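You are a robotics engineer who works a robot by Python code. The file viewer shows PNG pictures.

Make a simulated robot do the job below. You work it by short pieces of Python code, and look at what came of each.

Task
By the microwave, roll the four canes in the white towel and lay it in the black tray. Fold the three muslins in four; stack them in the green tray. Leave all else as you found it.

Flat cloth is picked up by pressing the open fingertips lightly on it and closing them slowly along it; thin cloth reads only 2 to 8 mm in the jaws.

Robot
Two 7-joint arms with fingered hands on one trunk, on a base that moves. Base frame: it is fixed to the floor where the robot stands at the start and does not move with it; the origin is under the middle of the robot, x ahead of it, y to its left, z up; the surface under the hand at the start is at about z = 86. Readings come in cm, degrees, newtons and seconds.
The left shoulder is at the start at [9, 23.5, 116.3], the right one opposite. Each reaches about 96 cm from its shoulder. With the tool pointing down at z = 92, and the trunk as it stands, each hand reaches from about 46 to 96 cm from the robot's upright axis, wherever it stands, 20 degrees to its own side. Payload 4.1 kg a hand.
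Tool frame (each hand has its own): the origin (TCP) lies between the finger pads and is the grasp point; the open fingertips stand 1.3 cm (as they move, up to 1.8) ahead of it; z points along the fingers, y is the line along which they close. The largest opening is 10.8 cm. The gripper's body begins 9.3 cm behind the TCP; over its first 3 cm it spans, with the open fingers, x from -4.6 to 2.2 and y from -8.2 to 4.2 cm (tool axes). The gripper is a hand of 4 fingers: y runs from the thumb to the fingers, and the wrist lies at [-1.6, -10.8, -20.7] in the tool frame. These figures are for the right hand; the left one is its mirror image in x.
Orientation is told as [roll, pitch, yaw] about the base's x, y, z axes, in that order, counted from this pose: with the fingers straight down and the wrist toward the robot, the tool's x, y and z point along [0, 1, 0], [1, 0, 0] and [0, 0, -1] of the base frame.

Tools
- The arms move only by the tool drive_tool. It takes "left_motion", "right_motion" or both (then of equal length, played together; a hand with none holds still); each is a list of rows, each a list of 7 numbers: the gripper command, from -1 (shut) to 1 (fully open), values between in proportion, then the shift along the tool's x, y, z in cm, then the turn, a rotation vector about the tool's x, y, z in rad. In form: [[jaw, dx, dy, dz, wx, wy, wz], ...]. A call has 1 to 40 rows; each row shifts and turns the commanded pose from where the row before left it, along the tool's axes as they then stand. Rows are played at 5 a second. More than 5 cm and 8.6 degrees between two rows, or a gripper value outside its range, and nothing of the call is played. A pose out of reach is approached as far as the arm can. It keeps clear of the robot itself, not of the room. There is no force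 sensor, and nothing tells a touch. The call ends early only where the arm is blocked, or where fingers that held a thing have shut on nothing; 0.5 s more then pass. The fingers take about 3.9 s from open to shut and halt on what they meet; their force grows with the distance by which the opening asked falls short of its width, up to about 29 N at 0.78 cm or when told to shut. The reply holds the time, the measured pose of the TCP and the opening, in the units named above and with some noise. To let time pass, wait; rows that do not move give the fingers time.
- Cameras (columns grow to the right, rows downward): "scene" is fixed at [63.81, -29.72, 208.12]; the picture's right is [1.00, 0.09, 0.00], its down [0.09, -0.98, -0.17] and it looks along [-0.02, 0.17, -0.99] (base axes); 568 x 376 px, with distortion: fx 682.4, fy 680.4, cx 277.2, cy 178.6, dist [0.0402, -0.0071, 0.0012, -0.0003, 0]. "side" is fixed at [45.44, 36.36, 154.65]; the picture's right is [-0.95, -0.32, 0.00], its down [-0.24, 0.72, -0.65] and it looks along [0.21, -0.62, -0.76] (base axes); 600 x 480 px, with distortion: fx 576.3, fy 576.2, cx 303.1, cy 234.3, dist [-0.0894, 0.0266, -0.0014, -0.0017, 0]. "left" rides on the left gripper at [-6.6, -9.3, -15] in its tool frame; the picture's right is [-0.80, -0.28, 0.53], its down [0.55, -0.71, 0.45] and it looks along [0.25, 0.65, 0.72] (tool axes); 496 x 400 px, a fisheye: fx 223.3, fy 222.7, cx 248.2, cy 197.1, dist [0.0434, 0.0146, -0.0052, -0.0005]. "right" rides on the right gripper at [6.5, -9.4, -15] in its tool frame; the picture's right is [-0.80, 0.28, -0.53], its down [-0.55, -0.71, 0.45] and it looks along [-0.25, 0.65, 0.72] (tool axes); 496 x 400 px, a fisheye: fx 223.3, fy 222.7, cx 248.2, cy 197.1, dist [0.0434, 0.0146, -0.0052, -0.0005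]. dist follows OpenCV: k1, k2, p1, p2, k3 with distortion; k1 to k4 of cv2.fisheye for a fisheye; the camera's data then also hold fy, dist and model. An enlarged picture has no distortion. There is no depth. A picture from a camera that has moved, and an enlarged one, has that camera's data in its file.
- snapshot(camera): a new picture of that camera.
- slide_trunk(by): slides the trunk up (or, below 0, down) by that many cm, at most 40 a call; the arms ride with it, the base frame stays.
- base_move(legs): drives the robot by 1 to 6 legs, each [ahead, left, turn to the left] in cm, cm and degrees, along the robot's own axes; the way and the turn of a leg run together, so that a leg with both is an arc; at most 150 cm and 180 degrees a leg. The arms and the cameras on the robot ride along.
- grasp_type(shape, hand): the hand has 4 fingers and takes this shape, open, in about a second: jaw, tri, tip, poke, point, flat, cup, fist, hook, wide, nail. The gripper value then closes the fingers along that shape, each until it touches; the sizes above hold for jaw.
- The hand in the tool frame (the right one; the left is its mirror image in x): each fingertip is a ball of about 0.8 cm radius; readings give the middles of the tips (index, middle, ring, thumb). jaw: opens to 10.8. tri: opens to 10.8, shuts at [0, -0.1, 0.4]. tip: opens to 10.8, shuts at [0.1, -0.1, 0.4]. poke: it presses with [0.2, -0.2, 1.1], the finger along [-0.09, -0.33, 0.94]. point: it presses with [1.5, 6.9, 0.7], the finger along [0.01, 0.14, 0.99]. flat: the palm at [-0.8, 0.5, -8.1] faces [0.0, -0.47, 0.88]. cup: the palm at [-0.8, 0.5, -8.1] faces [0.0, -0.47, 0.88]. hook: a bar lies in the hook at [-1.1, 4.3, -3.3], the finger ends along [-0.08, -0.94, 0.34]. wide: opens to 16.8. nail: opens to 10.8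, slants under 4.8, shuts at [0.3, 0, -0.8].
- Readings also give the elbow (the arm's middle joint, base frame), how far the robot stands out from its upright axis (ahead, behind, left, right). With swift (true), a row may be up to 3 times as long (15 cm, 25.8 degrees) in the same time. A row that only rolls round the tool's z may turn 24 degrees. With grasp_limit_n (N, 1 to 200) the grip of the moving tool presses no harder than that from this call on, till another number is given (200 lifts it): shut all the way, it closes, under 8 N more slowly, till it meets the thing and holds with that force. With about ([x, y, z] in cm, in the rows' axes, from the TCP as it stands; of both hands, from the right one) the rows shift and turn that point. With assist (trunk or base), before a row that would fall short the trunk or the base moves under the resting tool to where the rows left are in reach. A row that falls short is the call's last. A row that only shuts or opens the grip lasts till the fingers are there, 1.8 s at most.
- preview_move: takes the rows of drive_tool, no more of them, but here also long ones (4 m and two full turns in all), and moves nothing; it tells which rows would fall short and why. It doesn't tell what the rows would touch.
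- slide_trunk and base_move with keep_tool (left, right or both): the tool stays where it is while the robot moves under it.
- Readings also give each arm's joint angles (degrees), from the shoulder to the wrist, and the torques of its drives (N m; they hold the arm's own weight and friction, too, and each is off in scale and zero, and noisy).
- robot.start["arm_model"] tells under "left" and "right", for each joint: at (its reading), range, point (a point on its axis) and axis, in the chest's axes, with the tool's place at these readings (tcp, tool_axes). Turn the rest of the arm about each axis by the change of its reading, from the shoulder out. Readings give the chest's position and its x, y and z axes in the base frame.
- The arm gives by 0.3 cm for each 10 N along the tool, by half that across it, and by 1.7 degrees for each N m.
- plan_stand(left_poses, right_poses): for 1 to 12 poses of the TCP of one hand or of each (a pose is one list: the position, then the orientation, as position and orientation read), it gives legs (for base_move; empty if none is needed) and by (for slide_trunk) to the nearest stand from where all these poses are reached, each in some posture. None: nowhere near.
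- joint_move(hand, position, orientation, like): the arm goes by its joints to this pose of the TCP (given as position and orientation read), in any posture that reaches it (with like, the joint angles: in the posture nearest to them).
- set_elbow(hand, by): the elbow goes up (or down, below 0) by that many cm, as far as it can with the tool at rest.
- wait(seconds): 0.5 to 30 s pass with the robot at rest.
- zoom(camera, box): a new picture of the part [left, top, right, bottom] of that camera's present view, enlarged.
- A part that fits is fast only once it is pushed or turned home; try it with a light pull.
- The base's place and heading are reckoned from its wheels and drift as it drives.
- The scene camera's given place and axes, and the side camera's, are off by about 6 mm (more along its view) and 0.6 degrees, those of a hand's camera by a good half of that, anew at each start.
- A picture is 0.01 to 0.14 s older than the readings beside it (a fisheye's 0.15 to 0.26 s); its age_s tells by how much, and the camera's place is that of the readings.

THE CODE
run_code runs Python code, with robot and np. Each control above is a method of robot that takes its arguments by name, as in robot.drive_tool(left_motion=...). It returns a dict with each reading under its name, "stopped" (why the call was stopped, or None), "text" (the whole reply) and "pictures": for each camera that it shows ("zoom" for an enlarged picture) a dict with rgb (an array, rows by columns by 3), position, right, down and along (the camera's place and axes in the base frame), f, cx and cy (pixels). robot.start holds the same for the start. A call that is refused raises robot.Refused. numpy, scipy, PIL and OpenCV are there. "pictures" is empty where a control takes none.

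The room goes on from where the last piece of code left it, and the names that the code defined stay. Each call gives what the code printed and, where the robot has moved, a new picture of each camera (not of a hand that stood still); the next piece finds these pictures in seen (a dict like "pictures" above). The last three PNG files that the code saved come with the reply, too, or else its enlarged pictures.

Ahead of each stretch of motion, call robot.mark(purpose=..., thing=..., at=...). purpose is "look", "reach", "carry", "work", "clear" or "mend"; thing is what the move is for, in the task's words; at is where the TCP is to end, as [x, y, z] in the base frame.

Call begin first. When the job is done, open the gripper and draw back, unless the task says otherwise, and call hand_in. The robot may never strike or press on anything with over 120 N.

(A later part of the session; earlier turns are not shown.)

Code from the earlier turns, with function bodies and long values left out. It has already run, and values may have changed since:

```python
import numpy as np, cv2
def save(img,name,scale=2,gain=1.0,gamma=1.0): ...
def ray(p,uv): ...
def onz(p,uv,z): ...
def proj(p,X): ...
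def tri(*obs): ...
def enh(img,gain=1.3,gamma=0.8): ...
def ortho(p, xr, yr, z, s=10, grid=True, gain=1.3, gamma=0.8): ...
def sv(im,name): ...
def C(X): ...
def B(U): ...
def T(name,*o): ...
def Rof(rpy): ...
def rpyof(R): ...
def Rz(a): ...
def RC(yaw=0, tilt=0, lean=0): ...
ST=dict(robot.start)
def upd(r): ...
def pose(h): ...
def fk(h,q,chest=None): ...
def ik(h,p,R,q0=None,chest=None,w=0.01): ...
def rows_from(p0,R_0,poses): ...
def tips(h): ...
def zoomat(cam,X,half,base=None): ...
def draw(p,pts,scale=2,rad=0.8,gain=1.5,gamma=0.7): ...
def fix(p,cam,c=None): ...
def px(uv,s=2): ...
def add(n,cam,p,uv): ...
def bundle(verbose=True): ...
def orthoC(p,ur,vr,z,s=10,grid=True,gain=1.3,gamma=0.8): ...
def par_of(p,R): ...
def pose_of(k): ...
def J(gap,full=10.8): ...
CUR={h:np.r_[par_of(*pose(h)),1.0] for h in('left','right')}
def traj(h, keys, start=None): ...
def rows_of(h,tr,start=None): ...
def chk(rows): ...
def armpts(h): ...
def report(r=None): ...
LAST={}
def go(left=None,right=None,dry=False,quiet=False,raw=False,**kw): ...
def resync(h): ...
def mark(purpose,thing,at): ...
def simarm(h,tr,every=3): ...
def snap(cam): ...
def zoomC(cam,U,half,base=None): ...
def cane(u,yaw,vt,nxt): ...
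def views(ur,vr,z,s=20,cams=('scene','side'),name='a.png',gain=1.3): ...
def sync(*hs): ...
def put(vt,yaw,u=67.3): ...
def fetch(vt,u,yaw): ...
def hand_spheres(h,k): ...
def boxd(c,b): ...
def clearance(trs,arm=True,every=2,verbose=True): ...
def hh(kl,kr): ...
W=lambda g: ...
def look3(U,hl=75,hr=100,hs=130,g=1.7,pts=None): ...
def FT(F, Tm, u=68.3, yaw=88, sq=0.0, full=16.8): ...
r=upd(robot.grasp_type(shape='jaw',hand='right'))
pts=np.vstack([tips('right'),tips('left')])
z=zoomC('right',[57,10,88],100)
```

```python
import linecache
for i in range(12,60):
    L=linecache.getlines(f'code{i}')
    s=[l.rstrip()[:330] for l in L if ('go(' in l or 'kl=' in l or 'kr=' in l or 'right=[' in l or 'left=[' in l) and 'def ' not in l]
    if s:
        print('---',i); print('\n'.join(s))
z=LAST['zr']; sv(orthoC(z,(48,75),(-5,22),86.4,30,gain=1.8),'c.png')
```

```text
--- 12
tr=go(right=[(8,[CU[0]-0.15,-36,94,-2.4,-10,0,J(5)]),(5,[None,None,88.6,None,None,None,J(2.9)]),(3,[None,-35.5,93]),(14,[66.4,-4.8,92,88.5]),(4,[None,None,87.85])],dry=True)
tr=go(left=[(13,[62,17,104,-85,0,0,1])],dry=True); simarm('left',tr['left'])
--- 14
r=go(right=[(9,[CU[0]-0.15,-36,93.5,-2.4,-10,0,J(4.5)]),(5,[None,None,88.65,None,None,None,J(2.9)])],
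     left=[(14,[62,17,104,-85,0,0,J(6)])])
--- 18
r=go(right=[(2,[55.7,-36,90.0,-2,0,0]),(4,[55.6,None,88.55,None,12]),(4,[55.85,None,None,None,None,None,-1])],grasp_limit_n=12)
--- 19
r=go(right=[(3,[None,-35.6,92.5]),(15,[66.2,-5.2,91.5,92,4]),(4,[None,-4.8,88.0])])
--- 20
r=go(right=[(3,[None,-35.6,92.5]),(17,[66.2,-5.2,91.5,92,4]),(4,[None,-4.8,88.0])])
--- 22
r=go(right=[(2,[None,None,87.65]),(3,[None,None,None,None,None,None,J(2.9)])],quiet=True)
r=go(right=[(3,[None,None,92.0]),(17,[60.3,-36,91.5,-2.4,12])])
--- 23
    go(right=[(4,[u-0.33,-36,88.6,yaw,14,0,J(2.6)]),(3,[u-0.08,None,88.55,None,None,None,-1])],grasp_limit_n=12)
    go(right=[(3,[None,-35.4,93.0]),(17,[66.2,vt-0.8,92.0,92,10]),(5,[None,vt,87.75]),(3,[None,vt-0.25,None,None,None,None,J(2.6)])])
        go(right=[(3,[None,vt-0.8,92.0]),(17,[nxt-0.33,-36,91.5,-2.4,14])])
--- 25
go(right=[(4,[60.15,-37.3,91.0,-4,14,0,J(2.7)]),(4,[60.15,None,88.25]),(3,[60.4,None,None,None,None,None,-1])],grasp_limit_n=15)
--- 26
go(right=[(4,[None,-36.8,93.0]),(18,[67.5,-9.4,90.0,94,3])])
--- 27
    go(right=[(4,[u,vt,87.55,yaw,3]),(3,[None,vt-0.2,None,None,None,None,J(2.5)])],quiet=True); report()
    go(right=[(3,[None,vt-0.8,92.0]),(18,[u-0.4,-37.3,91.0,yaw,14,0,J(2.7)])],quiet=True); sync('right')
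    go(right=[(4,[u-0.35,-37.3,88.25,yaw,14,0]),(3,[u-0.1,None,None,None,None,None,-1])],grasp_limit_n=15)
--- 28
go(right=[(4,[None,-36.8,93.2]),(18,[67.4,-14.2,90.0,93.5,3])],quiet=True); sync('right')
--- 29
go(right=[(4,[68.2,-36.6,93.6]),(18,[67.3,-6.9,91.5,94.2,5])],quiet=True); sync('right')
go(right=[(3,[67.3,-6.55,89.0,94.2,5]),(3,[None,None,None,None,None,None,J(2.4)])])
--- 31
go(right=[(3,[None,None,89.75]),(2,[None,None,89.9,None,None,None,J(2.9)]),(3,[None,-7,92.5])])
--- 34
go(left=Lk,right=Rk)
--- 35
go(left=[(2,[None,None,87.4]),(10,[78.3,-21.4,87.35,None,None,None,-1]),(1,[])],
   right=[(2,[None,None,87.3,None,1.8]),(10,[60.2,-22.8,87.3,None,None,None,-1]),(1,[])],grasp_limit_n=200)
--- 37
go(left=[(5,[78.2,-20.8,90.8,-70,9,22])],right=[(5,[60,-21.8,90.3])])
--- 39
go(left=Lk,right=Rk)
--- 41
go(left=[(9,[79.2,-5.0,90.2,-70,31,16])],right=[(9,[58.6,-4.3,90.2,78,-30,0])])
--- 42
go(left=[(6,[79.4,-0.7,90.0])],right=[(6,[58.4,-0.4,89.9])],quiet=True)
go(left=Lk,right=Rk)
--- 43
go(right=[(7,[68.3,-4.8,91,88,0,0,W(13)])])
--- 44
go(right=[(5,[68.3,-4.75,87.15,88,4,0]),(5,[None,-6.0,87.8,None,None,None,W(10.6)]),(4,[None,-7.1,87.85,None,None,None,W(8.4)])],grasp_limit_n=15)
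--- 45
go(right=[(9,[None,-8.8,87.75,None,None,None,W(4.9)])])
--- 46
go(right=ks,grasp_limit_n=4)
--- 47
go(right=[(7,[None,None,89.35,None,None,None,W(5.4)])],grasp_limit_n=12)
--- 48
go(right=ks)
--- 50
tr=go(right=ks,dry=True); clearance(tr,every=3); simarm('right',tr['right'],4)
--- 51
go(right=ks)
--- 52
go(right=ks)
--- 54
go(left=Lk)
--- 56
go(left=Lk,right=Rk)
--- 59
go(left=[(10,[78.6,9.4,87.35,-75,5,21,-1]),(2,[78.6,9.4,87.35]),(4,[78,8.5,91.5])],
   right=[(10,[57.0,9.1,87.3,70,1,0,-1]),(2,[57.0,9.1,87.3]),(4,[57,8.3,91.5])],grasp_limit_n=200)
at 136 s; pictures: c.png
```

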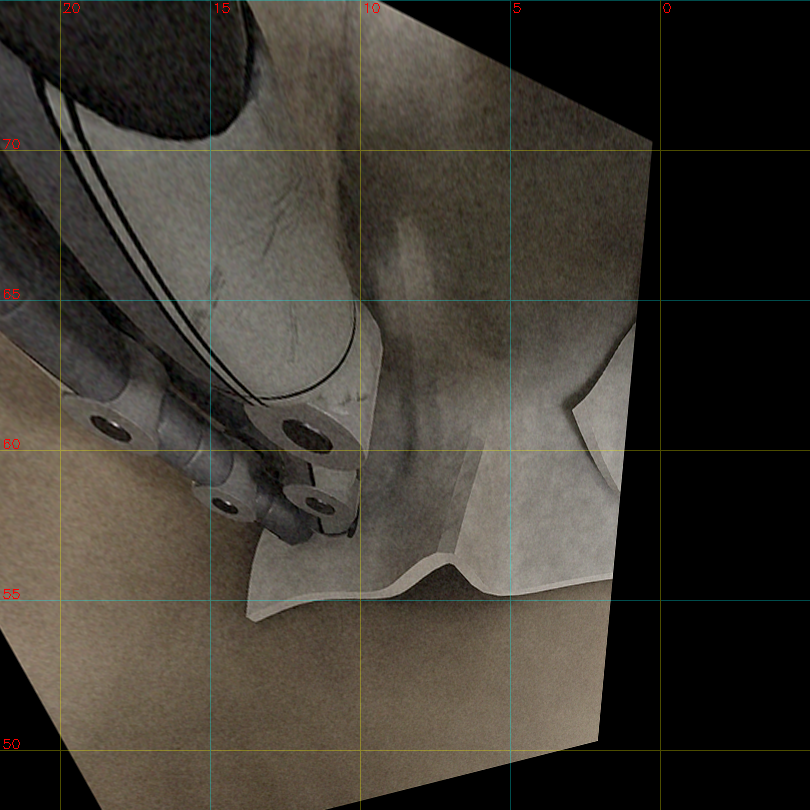

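```python
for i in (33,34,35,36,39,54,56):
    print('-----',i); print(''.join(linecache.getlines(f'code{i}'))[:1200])
print(C(tips('right')).round(2)); print(C(tips('left')).round(2))
```

```text
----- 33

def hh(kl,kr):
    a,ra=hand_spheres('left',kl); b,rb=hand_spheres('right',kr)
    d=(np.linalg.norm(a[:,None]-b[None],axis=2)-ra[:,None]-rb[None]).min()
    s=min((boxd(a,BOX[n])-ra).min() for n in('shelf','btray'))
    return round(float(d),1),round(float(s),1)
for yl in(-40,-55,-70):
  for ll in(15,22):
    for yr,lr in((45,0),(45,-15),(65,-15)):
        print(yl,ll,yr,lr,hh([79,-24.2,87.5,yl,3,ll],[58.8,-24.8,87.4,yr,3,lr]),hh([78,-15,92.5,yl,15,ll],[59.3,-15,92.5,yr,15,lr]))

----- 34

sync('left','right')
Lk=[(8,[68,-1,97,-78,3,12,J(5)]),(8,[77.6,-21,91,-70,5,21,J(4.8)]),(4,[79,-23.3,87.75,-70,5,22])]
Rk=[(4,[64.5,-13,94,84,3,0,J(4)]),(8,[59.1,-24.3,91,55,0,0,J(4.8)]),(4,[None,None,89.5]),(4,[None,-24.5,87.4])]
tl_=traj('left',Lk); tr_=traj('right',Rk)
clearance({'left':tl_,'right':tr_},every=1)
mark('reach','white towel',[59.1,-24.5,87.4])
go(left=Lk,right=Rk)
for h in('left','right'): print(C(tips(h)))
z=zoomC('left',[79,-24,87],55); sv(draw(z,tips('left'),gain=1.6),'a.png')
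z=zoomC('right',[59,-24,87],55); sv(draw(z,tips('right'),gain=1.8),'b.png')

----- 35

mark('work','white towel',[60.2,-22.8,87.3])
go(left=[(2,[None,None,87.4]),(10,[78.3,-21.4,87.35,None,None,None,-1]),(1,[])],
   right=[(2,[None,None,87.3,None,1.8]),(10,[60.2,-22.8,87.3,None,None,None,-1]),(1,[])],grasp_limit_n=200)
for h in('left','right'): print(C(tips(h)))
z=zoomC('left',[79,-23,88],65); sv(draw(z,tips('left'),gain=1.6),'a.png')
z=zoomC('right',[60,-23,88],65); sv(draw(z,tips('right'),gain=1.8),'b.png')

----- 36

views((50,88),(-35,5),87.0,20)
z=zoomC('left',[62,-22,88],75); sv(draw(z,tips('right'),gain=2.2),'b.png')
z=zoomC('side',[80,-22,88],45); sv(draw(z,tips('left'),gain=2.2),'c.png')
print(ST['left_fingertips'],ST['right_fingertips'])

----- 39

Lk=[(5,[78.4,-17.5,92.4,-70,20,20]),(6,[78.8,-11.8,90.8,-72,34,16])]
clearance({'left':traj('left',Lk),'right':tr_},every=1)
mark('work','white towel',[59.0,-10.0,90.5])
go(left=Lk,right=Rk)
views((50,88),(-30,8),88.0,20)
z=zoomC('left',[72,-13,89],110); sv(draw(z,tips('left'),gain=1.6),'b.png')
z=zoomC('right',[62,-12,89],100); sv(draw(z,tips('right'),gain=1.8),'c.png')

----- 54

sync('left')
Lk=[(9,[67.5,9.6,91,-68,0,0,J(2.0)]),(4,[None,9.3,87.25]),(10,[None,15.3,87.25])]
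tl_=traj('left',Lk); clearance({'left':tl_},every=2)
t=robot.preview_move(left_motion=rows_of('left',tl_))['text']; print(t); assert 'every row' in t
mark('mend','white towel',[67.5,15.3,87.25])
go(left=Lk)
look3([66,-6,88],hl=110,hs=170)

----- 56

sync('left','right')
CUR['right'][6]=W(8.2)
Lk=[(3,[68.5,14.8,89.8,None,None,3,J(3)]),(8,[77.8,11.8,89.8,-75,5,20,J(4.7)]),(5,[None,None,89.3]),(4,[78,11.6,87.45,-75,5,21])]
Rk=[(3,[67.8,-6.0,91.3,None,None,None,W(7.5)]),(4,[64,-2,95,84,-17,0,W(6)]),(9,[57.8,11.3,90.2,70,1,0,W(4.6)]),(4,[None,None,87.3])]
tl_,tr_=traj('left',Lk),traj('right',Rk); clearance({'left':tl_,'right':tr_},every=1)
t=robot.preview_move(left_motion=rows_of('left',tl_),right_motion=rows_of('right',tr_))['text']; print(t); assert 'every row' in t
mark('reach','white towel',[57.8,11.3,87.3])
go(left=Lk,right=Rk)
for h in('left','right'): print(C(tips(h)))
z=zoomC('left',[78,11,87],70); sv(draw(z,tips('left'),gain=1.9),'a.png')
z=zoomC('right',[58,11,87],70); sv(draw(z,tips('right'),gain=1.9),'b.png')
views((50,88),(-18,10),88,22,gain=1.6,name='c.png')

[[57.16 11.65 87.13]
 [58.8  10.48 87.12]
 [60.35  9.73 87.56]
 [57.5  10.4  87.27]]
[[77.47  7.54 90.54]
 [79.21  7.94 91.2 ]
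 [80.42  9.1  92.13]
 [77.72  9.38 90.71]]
at 136 s; pictures: none, as the robot has not moved
```

```python
mark('mend','white towel',[57.5,9.4,87.2])
go(right=[(7,[58.1,11.4,87.3,70,2,0,J(4.9)]),(2,[58.1,11.4,87.15,70,3.5,0])],quiet=True)
print(C(tips('right')).round(2),ST['right_fingertips'])
z=zoomC('right',[57,10,88],100); sv(draw(z,tips('right'),gain=1.7),'a.png')
go(right=[(6,[57.7,10.3,87.15,70,6.5,0,J(2.3)])],quiet=True)
print(C(tips('right')).round(2),ST['right_fingertips'])
z=zoomC('right',[57,10,88],100); sv(draw(z,tips('right'),gain=1.7),'b.png'); LAST['zr']=z
```

```text
[[58.46 14.66 87.35]
 [60.19 13.96 87.37]
 [61.79 13.49 87.8 ]
 [57.08  7.28 87.13]] [[0.87, 3.26, 0.41], [-1.0, 3.19, 0.39], [-2.66, 3.32, -0.03], [-0.37, -4.15, 0.28]]
time: 142.2
left_position: [73.65, 26.92, 91.11]
left_orientation: [20.9, -4.4, -61.0]
left_finger_gap: 0.29
left_shape: jaw
left_fingertips: [[-0.92, 0.98, 0.36], [0.98, 1.11, 0.39], [2.71, 0.38, -0.01], [-0.13, -0.71, 0.34]]
left_joint angles: [54.2, 63.1, -52.8, 103.0, 69.4, -46.6, -15.4]
left_joint torques: [22.78, 10.66, 13.07, 1.44, -1.09, 1.1, 0.29]
left_elbow: [32.9, 52.7, 109.0]
right_position: [53.63, 23.83, 87.8]
right_orientation: [0.1, -6.3, 83.7]
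right_finger_gap: 2.45
right_shape: jaw
right_fingertips: [[0.95, 1.83, 0.46], [-1.01, 1.94, 0.53], [-2.61, 2.05, -0.02], [-0.07, -2.27, 0.26]]
right_joint angles: [76.7, 17.6, -76.1, 98.3, 66.5, -45.7, 15.2]
right_joint torques: [19.14, 3.04, 8.48, 1.49, -0.48, -0.47, 0.08]
right_elbow: [46.6, -23.2, 108.1]
right joints allow a turn about the tool's z of: [120.0, -80.0]
trunk travel left (down, up): [-65.6, 28.4]
robot x, y, heading: [-0.04, 0.15, -0.2]
stands out: [78.0, 29.0, 61.0, 32.0]
chest position: [0.48, 0.22, 114.94]
chest axes: [[1.0, 0.0002, -0.0042], [-0.0002, 1.0, -0.0019], [0.0042, 0.0019, 1.0]]
stopped in row 6 (right hand): the held thing left the tool; the commanded pose is now the measured one
left [ 77.9   8.7  91.1 -74.7   4.4  20.9] err [-0.02 -0.   -0.03  0.    0.    0.  ] gap 0.29 elbow [ 44.  43. 109.] q [54.2, 63.1, -52.8, 103.0, 69.4, -46.6, -15.4]
right [57.7 10.5 87.8 70.   6.3  0.1] err [ 0.05  0.15  0.65 -0.   -0.2   0.1 ] gap 2.45 elbow [ 40. -34. 108.] q [76.7, 17.6, -76.1, 98.3, 66.5, -45.7, 15.2]
Traceback (most recent call last):
  File "code64", line 5, in <module>
    go(right=[(6,[57.7,10.3,87.15,70,6.5,0,J(2.3)])],quiet=True)
    ~~^^^^^^^^^^^^^^^^^^^^^^^^^^^^^^^^^^^^^^^^^^^^^^^^^^^^^^^^^^
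  File "code12", line 52, in go
    if r['stopped']: print(r['text']); report(); raise Exception('stopped')
                                                 ^^^^^^^^^^^^^^^^^^^^^^^^^^
Exception: stopped
at 142 s; pictures: scene, right, side, a.png
```

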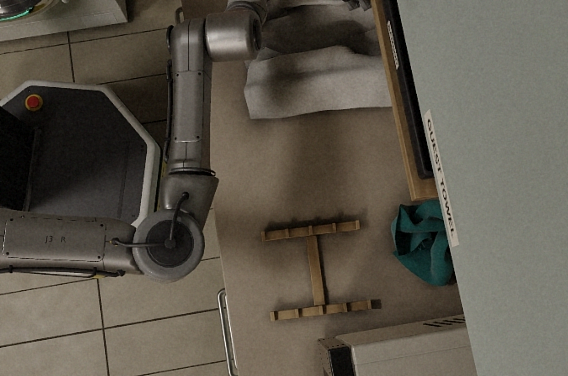

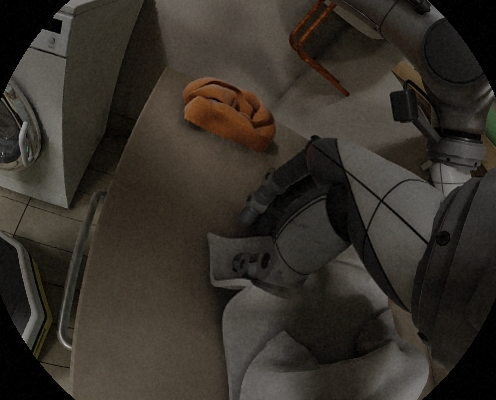

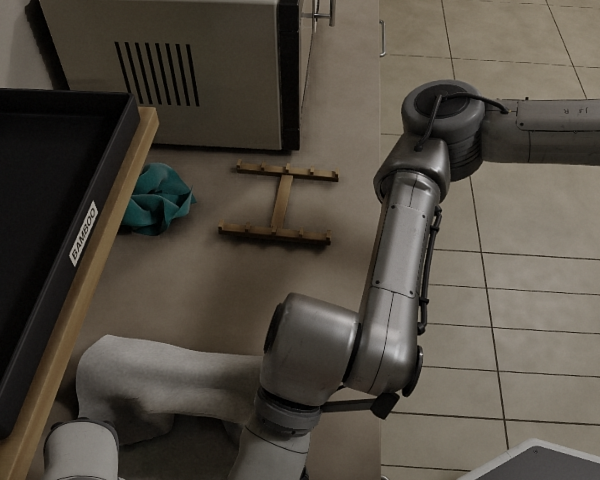

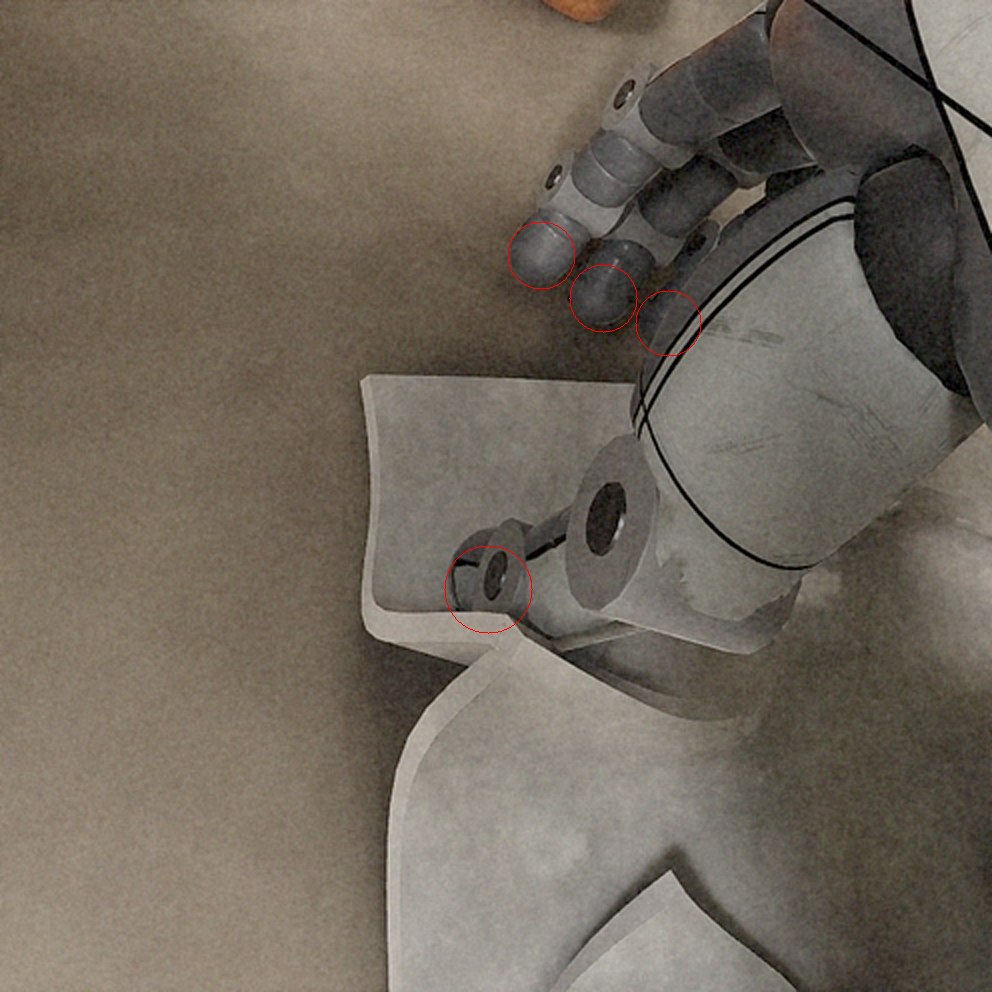

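```python
sync('left','right'); CUR['right'][6]=J(2.3); CUR['left'][6]=-1; print(CUR)
print(C(tips('right')).round(2))
z=zoomC('right',[57,9,88],85); sv(draw(z,tips('right'),gain=1.7),'b.png'); LAST['zr']=z
sv(orthoC(z,(50,70),(-2,18),86.4,40,gain=1.8),'c.png')
z=zoomC('left',[62,9,88],90); sv(draw(z,tips('right'),gain=2),'a.png'); LAST['zl']=z
```

```text
{'left': array([ 77.93027558,   8.71097285,  91.11      , -74.7       ,
         4.4       ,  20.9       ,  -1.        ]), 'right': array([57.74803233, 10.45038576, 87.8       , 70.        ,  6.3       ,
        0.1       , -0.57407407])}
[[57.49 12.53 87.55]
 [59.38 11.97 87.48]
 [60.9  11.47 88.04]
 [57.05  8.33 87.29]]
at 142 s; pictures: b.png, c.png, a.png
```

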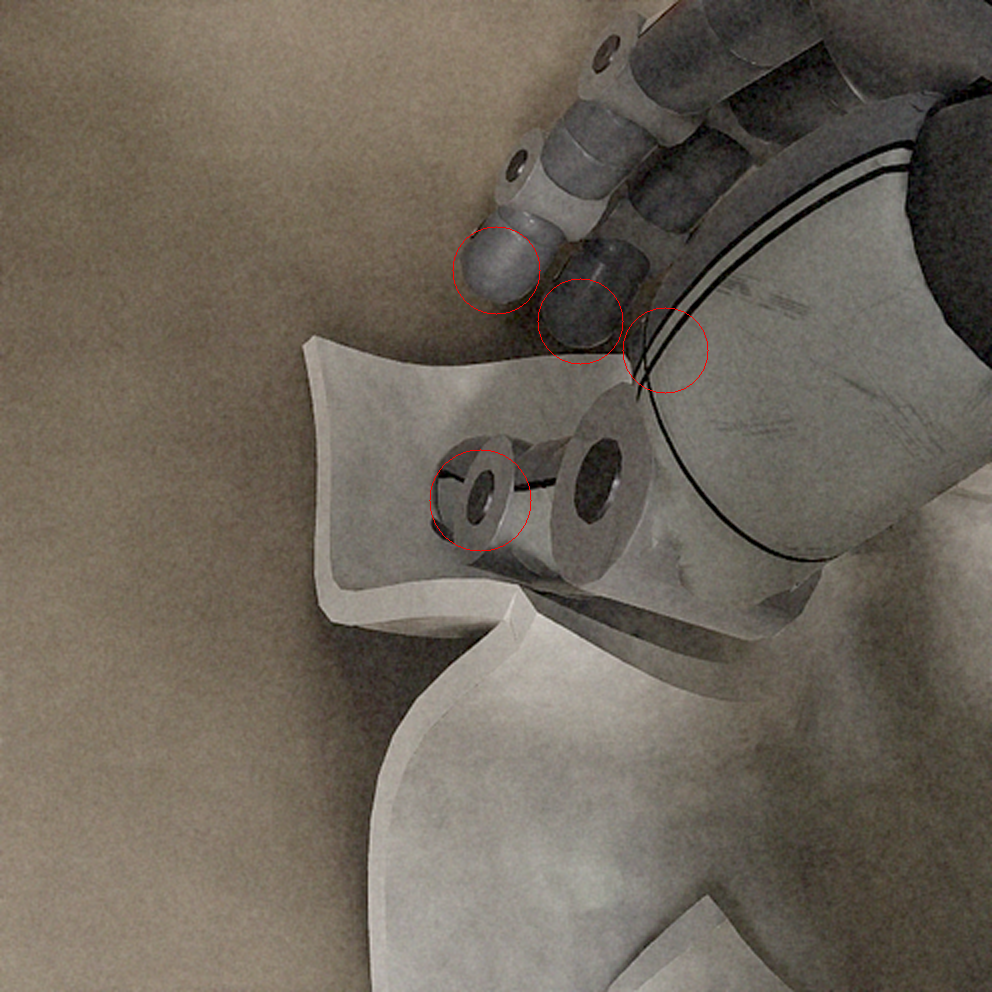

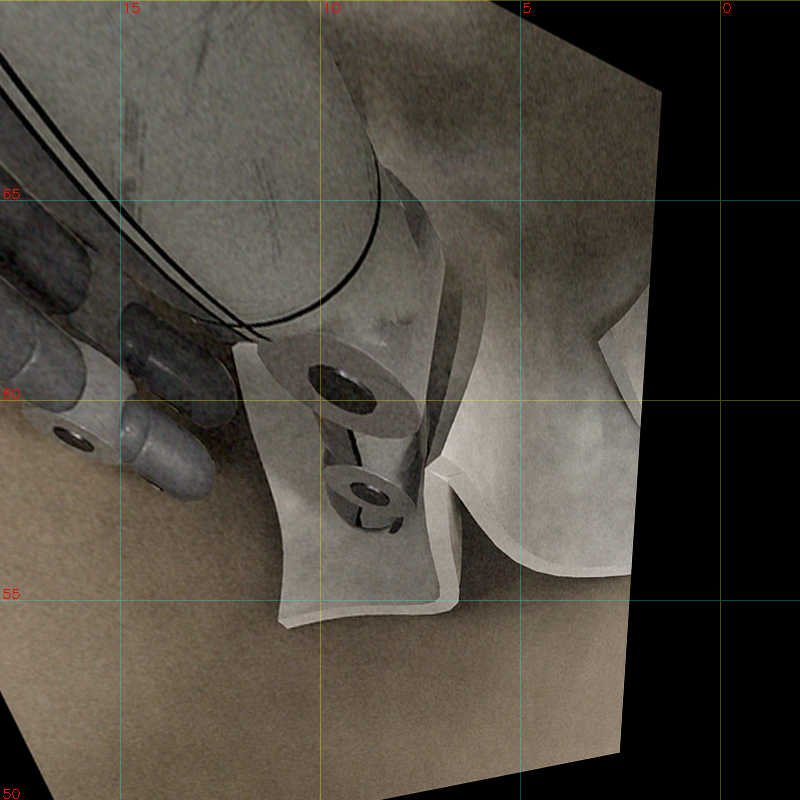

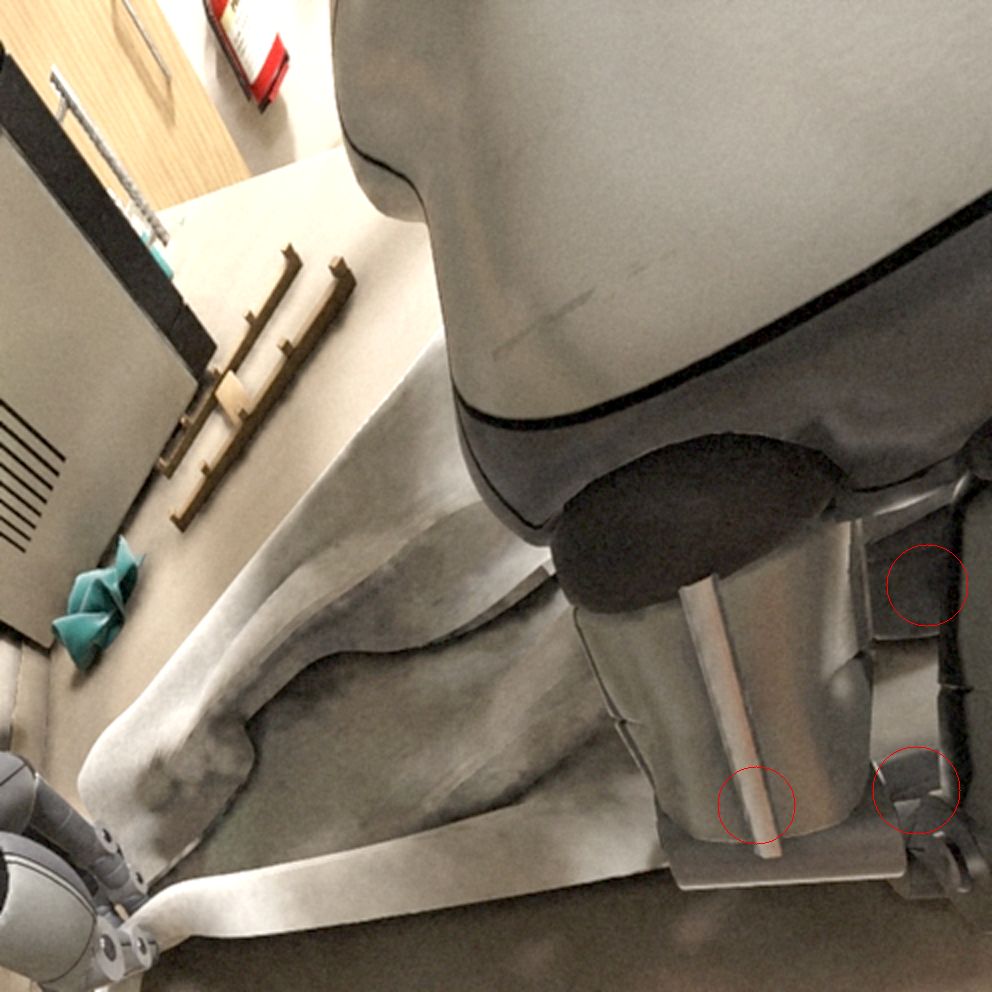

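```python
mark('mend','white towel',[57.2,8.9,87.35])
try:
    go(right=[(4,[57.75,10.5,87.3,70,-5,0,J(2.4)]),(7,[57.25,9.1,87.3,70,-10,0,-1]),(2,[None,None,87.4])],grasp_limit_n=200)
except Exception as e: print(e)
print(C(tips('right')).round(2),ST['right_fingertips'])
z=zoomC('right',[57,9,88],85); sv(draw(z,tips('right'),gain=1.7),'b.png'); LAST['zr']=z
```

```text
t 145.3 wall 23.2 stopped None
left [ 77.9   8.7  91.1 -74.7   4.4  20.9] err [-0.03 -0.02  0.02  0.    0.    0.  ] gap 0.29 elbow [ 44.  43. 109.] q [54.2, 63.1, -52.8, 103.1, 69.4, -46.6, -15.4]
right [57.2  9.1 87.4 70.1 -9.7 -0.4] err [-0.   -0.02  0.05  0.1   0.3  -0.4 ] gap 0.0 elbow [ 41. -29. 112.] q [84.9, 13.3, -78.5, 92.3, 77.1, -58.1, 13.2]
[[56.54  9.74 86.86]
 [58.13  8.65 87.13]
 [59.92  8.15 87.46]
 [56.92  8.85 87.12]] [[0.89, 0.47, 0.51], [-0.97, -0.05, 0.34], [-2.83, 0.03, 0.0], [0.23, -0.27, 0.38]]
at 146 s; pictures: scene, right, side, b.png
```

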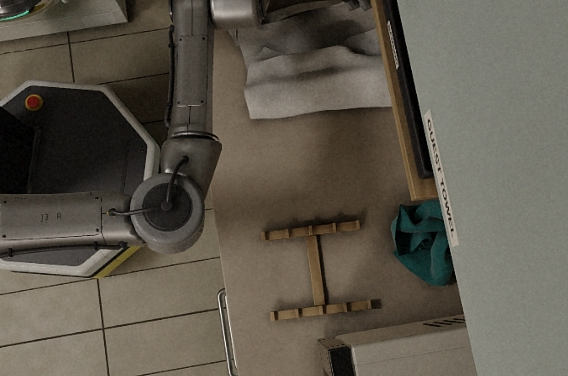

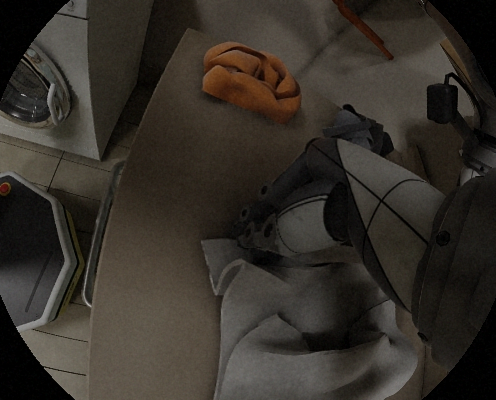

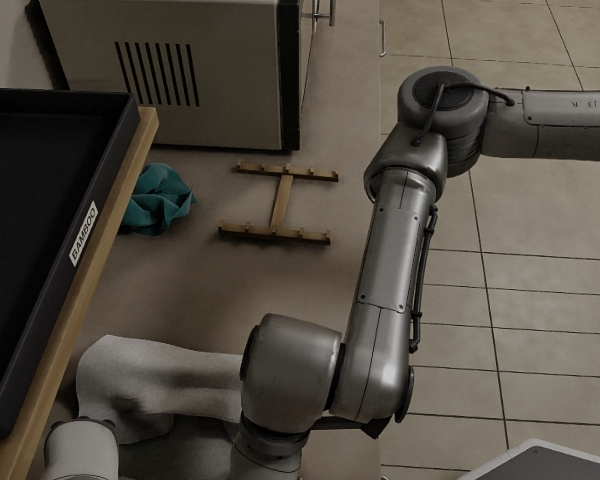

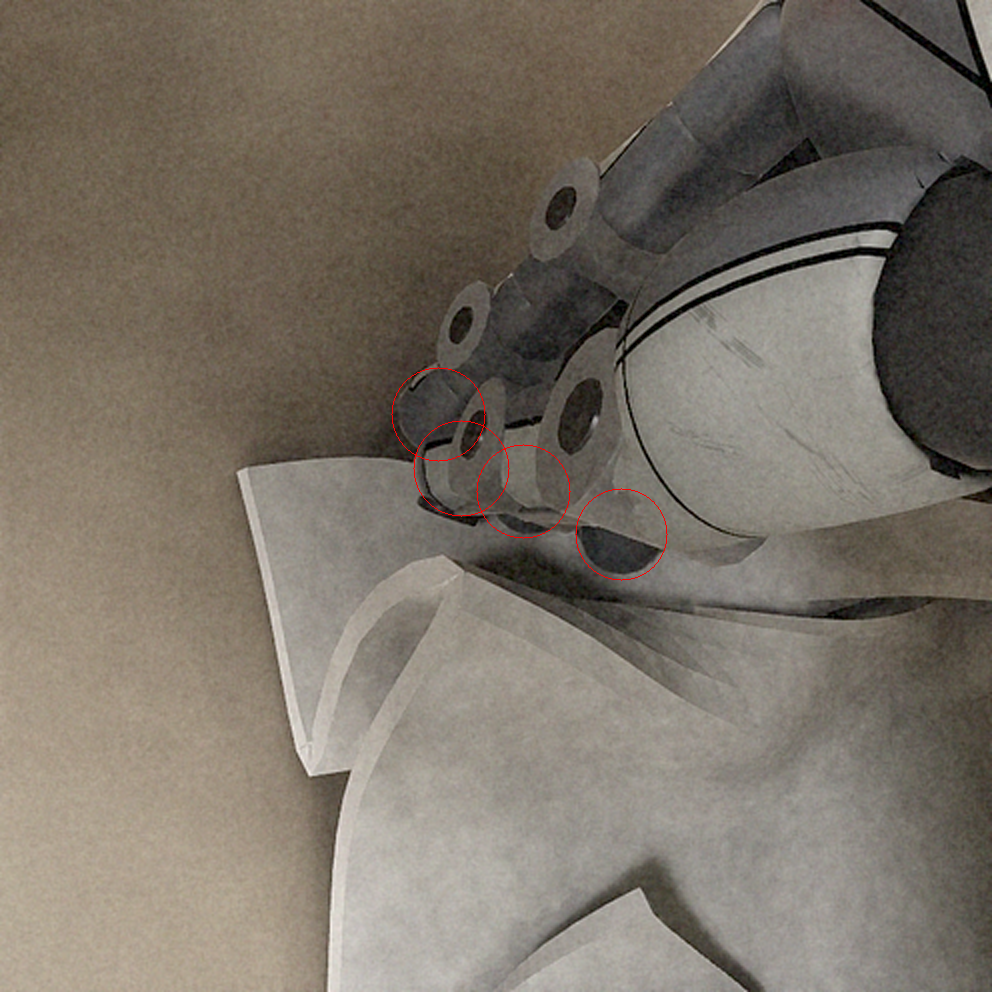

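```python
z=LAST['zr']; im=orthoC(z,(50,70),(-2,18),86.4,40,gain=1.8); sv(im,'c.png')
z=zoomC('side',[60,4,88],70); sv(draw(z,tips('right'),gain=2),'a.png')
z=zoomC('left',[70,8,88],120); sv(draw(z,tips('right'),gain=2),'b.png')
```

```text
at 148 s; pictures: c.png, a.png, b.png
```

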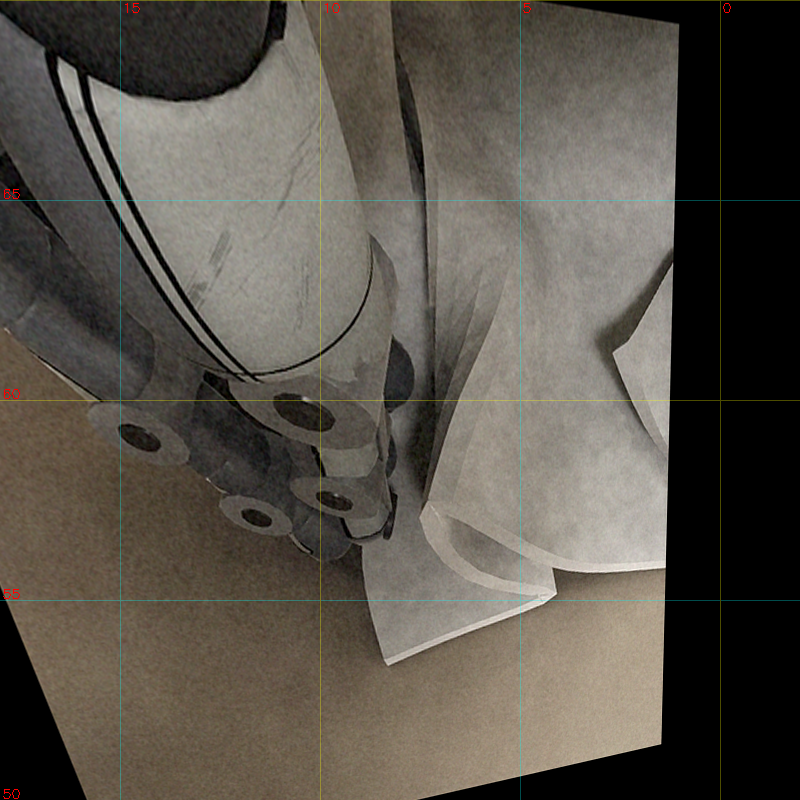

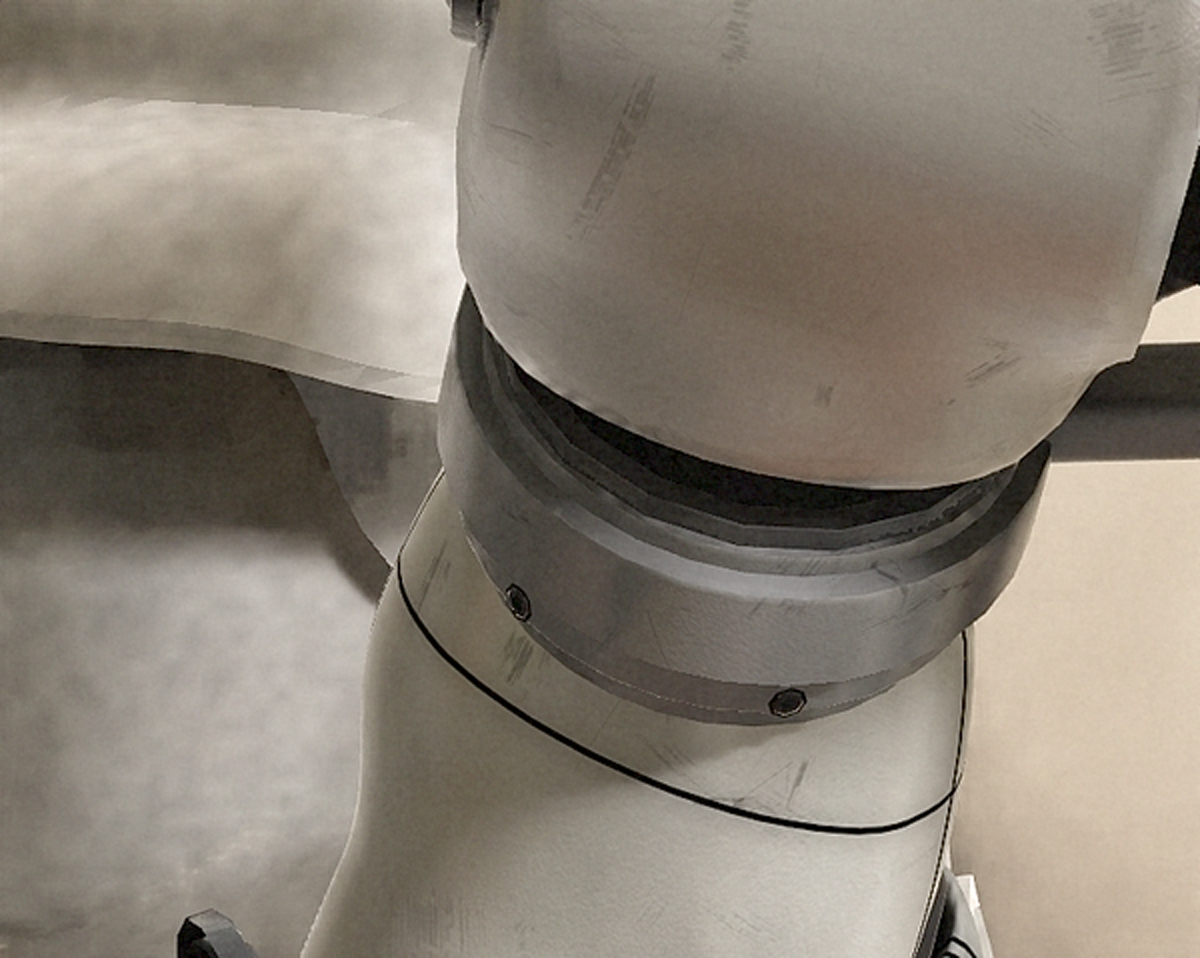

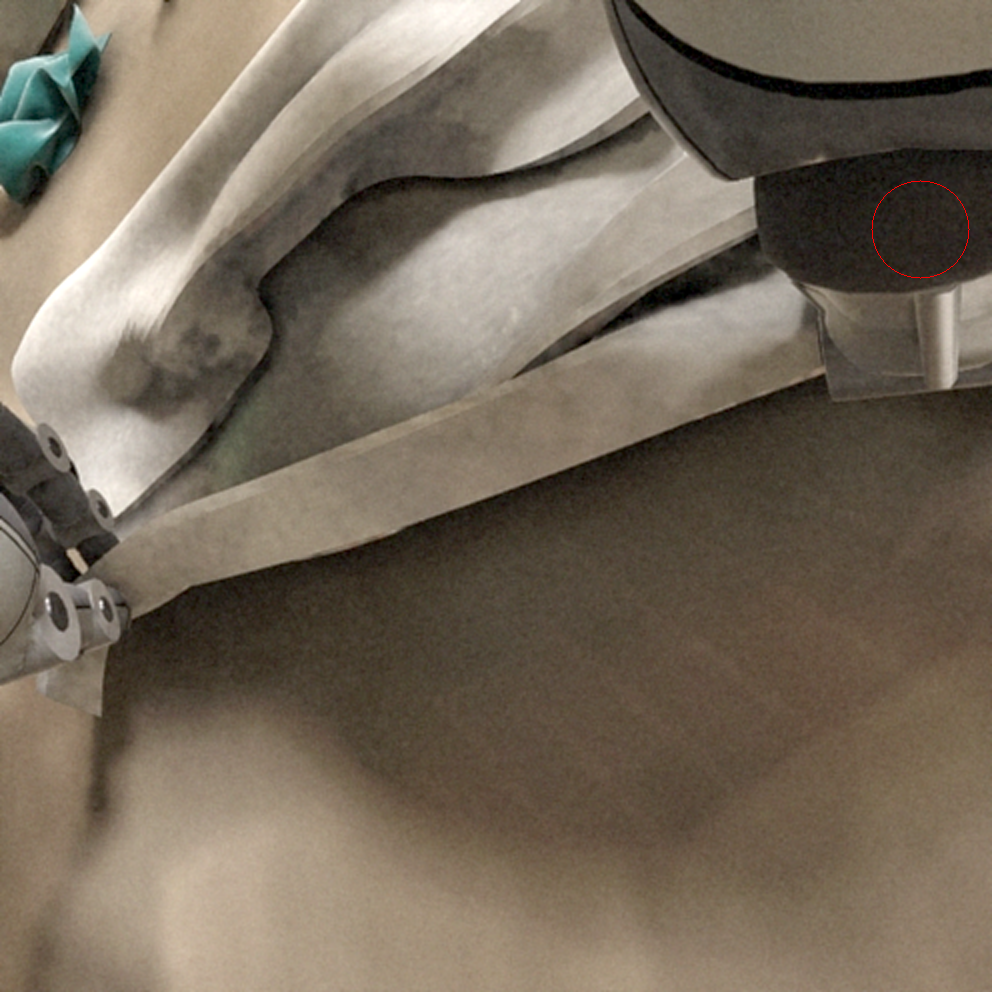

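```python
print([ (y,hh(CUR['left'],[58,12,87.3,y,-2,0,J(8)])) for y in (70,78,85)])
mark('mend','white towel',[58,12,88.6])
try:
    go(right=[(2,[57.3,8.3,87.85,70,-3]),(2,[57.3,8.1,87.3,70,2]),(8,[58.2,15.0,87.3]),(2,[58.2,15.0,88.7,None,None,None,J(1.5)]),(8,[58.0,12.2,88.6,78,-2,0,J(8)])],grasp_limit_n=200)
except Exception as e: print(e)
print(C(tips('right')).round(2),ST['right_fingertips'])
z=zoomC('right',[57,11,87],95); sv(draw(z,tips('right'),gain=1.7),'b.png'); LAST['zr']=z
sv(orthoC(z,(50,70),(0,20),86.4,40,gain=1.8),'c.png')
```

```text
[(70, (2.3, 1.3)), (78, (2.0, 1.3)), (85, (1.8, 1.3))]
t 153.5 wall 45.9 stopped None
left [ 77.9   8.7  91.1 -74.7   4.4  20.9] err [ 0.02 -0.    0.    0.    0.    0.  ] gap 0.29 elbow [ 44.  44. 109.] q [54.2, 63.2, -52.8, 103.1, 69.4, -46.6, -15.4]
right [58.  12.1 88.3 78.1 -1.8  0.1] err [ 0.02 -0.13 -0.3   0.1   0.2   0.1 ] gap 3.31 elbow [ 41. -29. 111.] q [83.0, 11.9, -75.3, 89.2, 81.1, -52.6, 0.9]
[[57.63 14.74 87.8 ]
 [59.53 14.42 87.82]
 [61.34 14.12 88.19]
 [57.67  9.48 88.17]] [[0.93, 2.54, 0.42], [-0.99, 2.62, 0.4], [-2.83, 2.69, 0.02], [-0.19, -2.6, 0.21]]
at 154 s; pictures: scene, right, side, b.png, c.png
```

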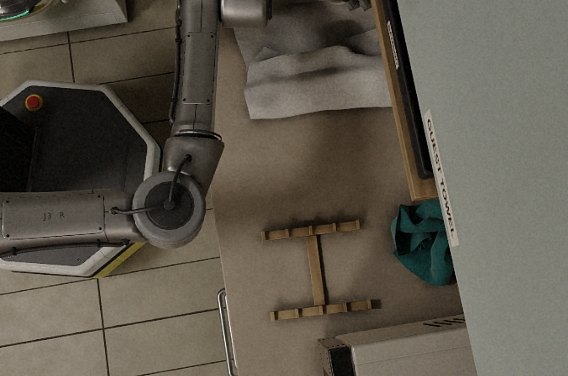

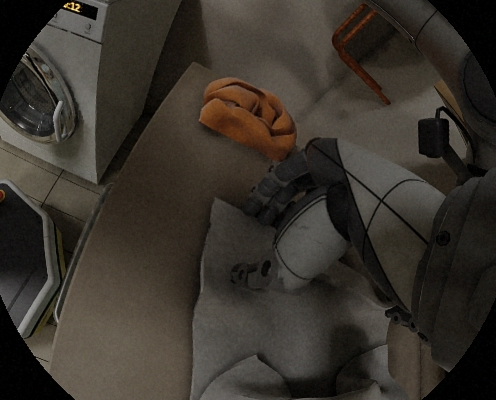

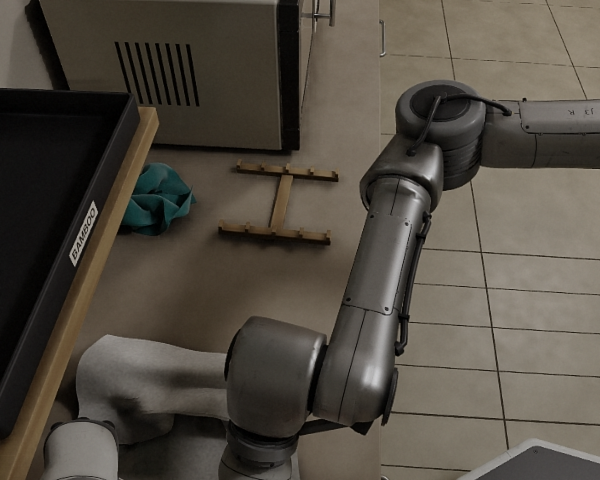

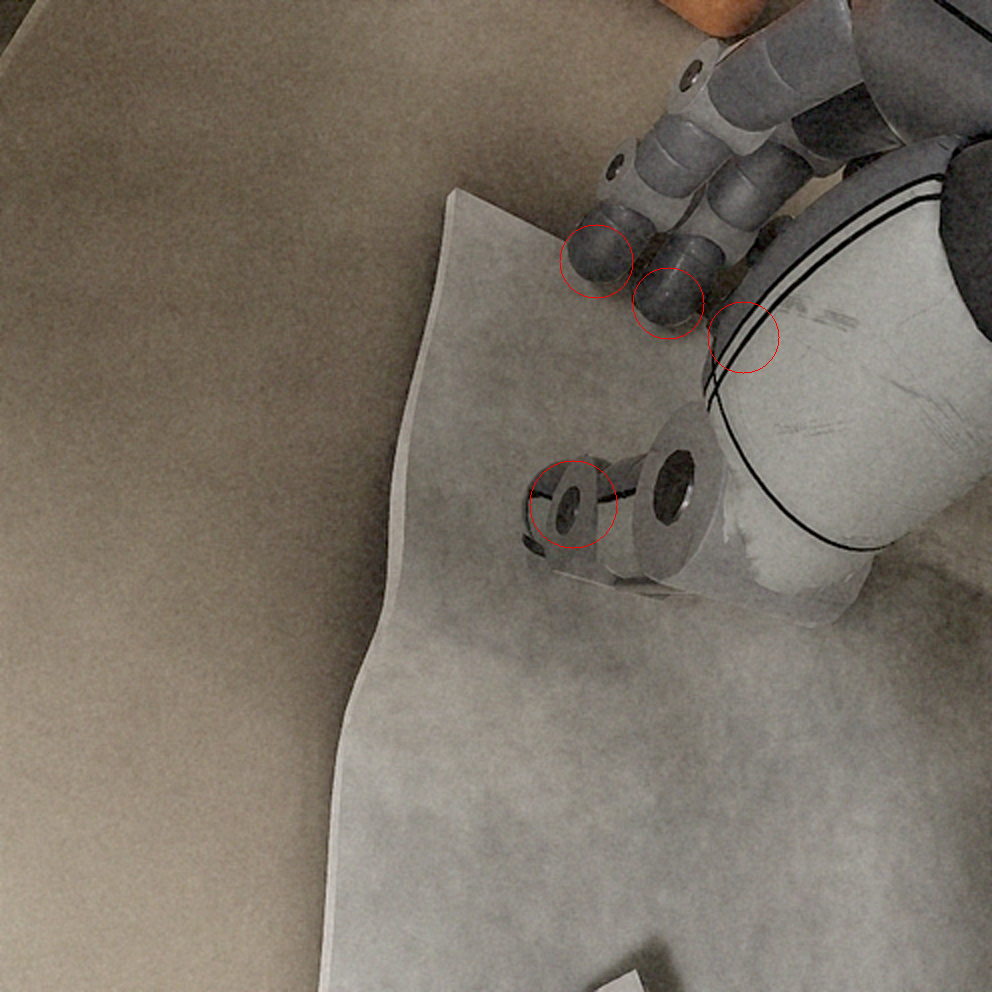

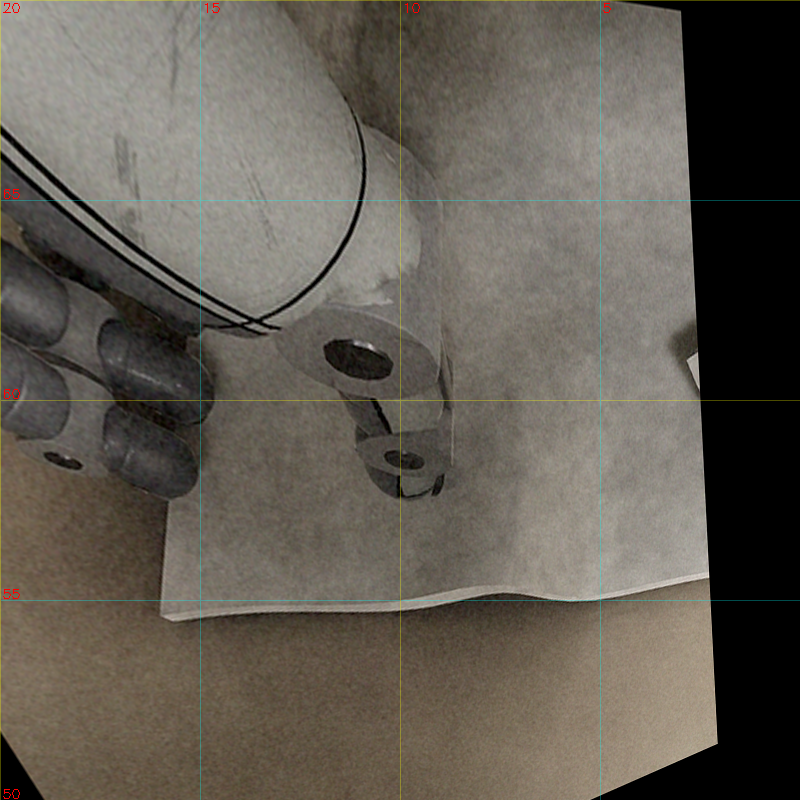

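```python
r=upd(robot.snapshot(camera='right')); print(r['text'][:1500]); report(); print(CUR)
z=zoomC('right',[57,11,87],95); sv(draw(z,tips('right'),gain=1.7),'b.png'); LAST['zr']=z
```

```text
taken
left [ 77.9   8.7  91.1 -74.7   4.4  20.9] err [ 0.02 -0.    0.    0.    0.    0.  ] gap 0.29 elbow [ 44.  44. 109.] q [54.2, 63.2, -52.8, 103.1, 69.4, -46.6, -15.4]
right [58.  12.1 88.3 78.1 -1.8  0.1] err [ 0.02 -0.13 -0.3   0.1   0.2   0.1 ] gap 3.31 elbow [ 41. -29. 111.] q [83.0, 11.9, -75.3, 89.2, 81.1, -52.6, 0.9]
{'left': array([ 77.93027558,   8.71097285,  91.11      , -74.7       ,
         4.4       ,  20.9       ,  -1.        ]), 'right': array([58.        , 12.2       , 88.6       , 78.        , -2.        ,
        0.        ,  0.48148148])}
at 154 s; pictures: b.png
```

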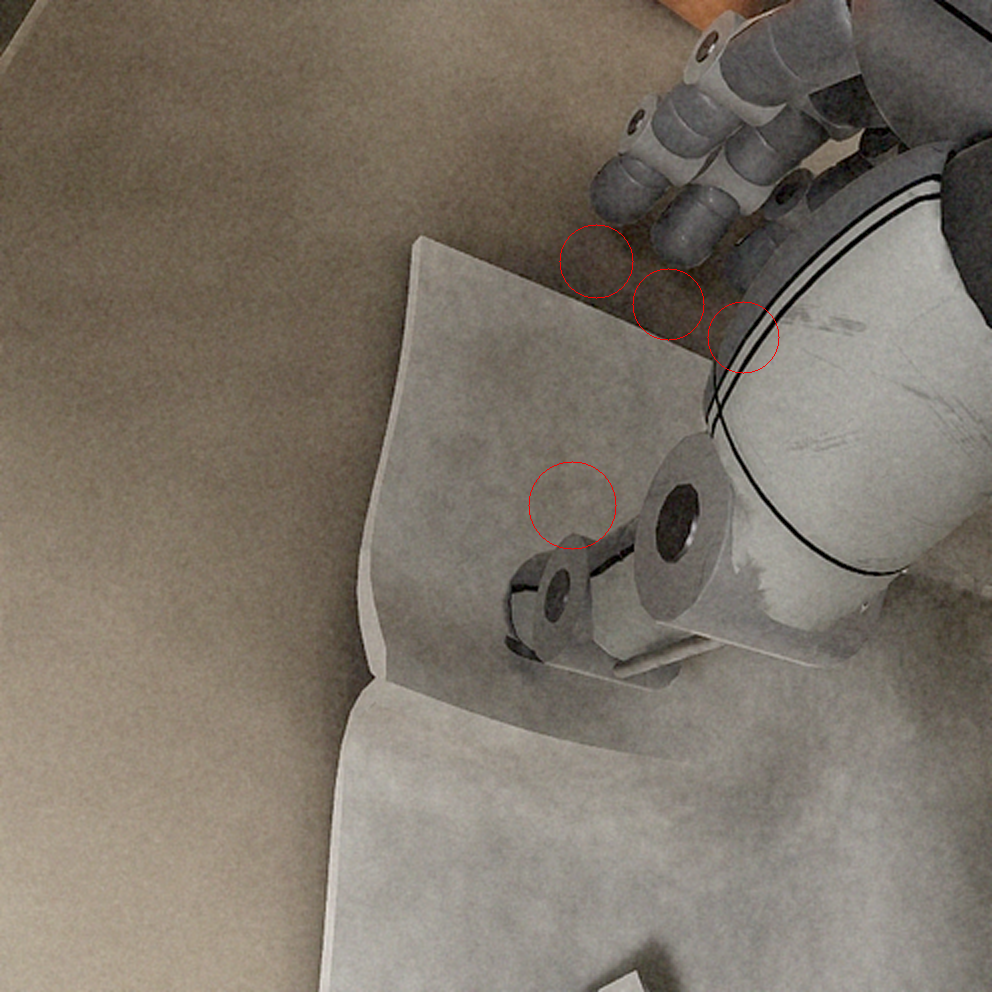

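```python
r=upd(robot.wait(seconds=0.5)); report(); print(C(tips('right')).round(2),ST['right_fingertips'])
z=zoomC('right',[57,11,87],95); sv(draw(z,tips('right'),gain=1.7),'b.png'); LAST['zr']=z
sv(orthoC(z,(50,70),(0,20),86.4,40,gain=1.8),'c.png')
```

```text
left [ 77.9   8.7  91.1 -74.7   4.4  20.9] err [ 0.02 -0.   -0.01  0.    0.    0.  ] gap 0.29 elbow [ 44.  44. 109.] q [54.2, 63.2, -52.8, 103.1, 69.4, -46.6, -15.4]
right [58.  12.1 88.3 78.1 -1.8  0.1] err [ 0.01 -0.11 -0.3   0.1   0.2   0.1 ] gap 8.06 elbow [ 41. -29. 111.] q [83.0, 11.9, -75.3, 89.2, 81.1, -52.6, 1.0]
[[58.08 16.89 87.7 ]
 [59.96 16.56 87.8 ]
 [61.76 16.27 88.11]
 [57.53  7.29 88.14]] [[0.92, 4.72, 0.45], [-0.98, 4.78, 0.35], [-2.8, 4.86, 0.03], [-0.52, -4.79, 0.31]]
at 155 s; pictures: scene, right, side, b.png, c.png
```

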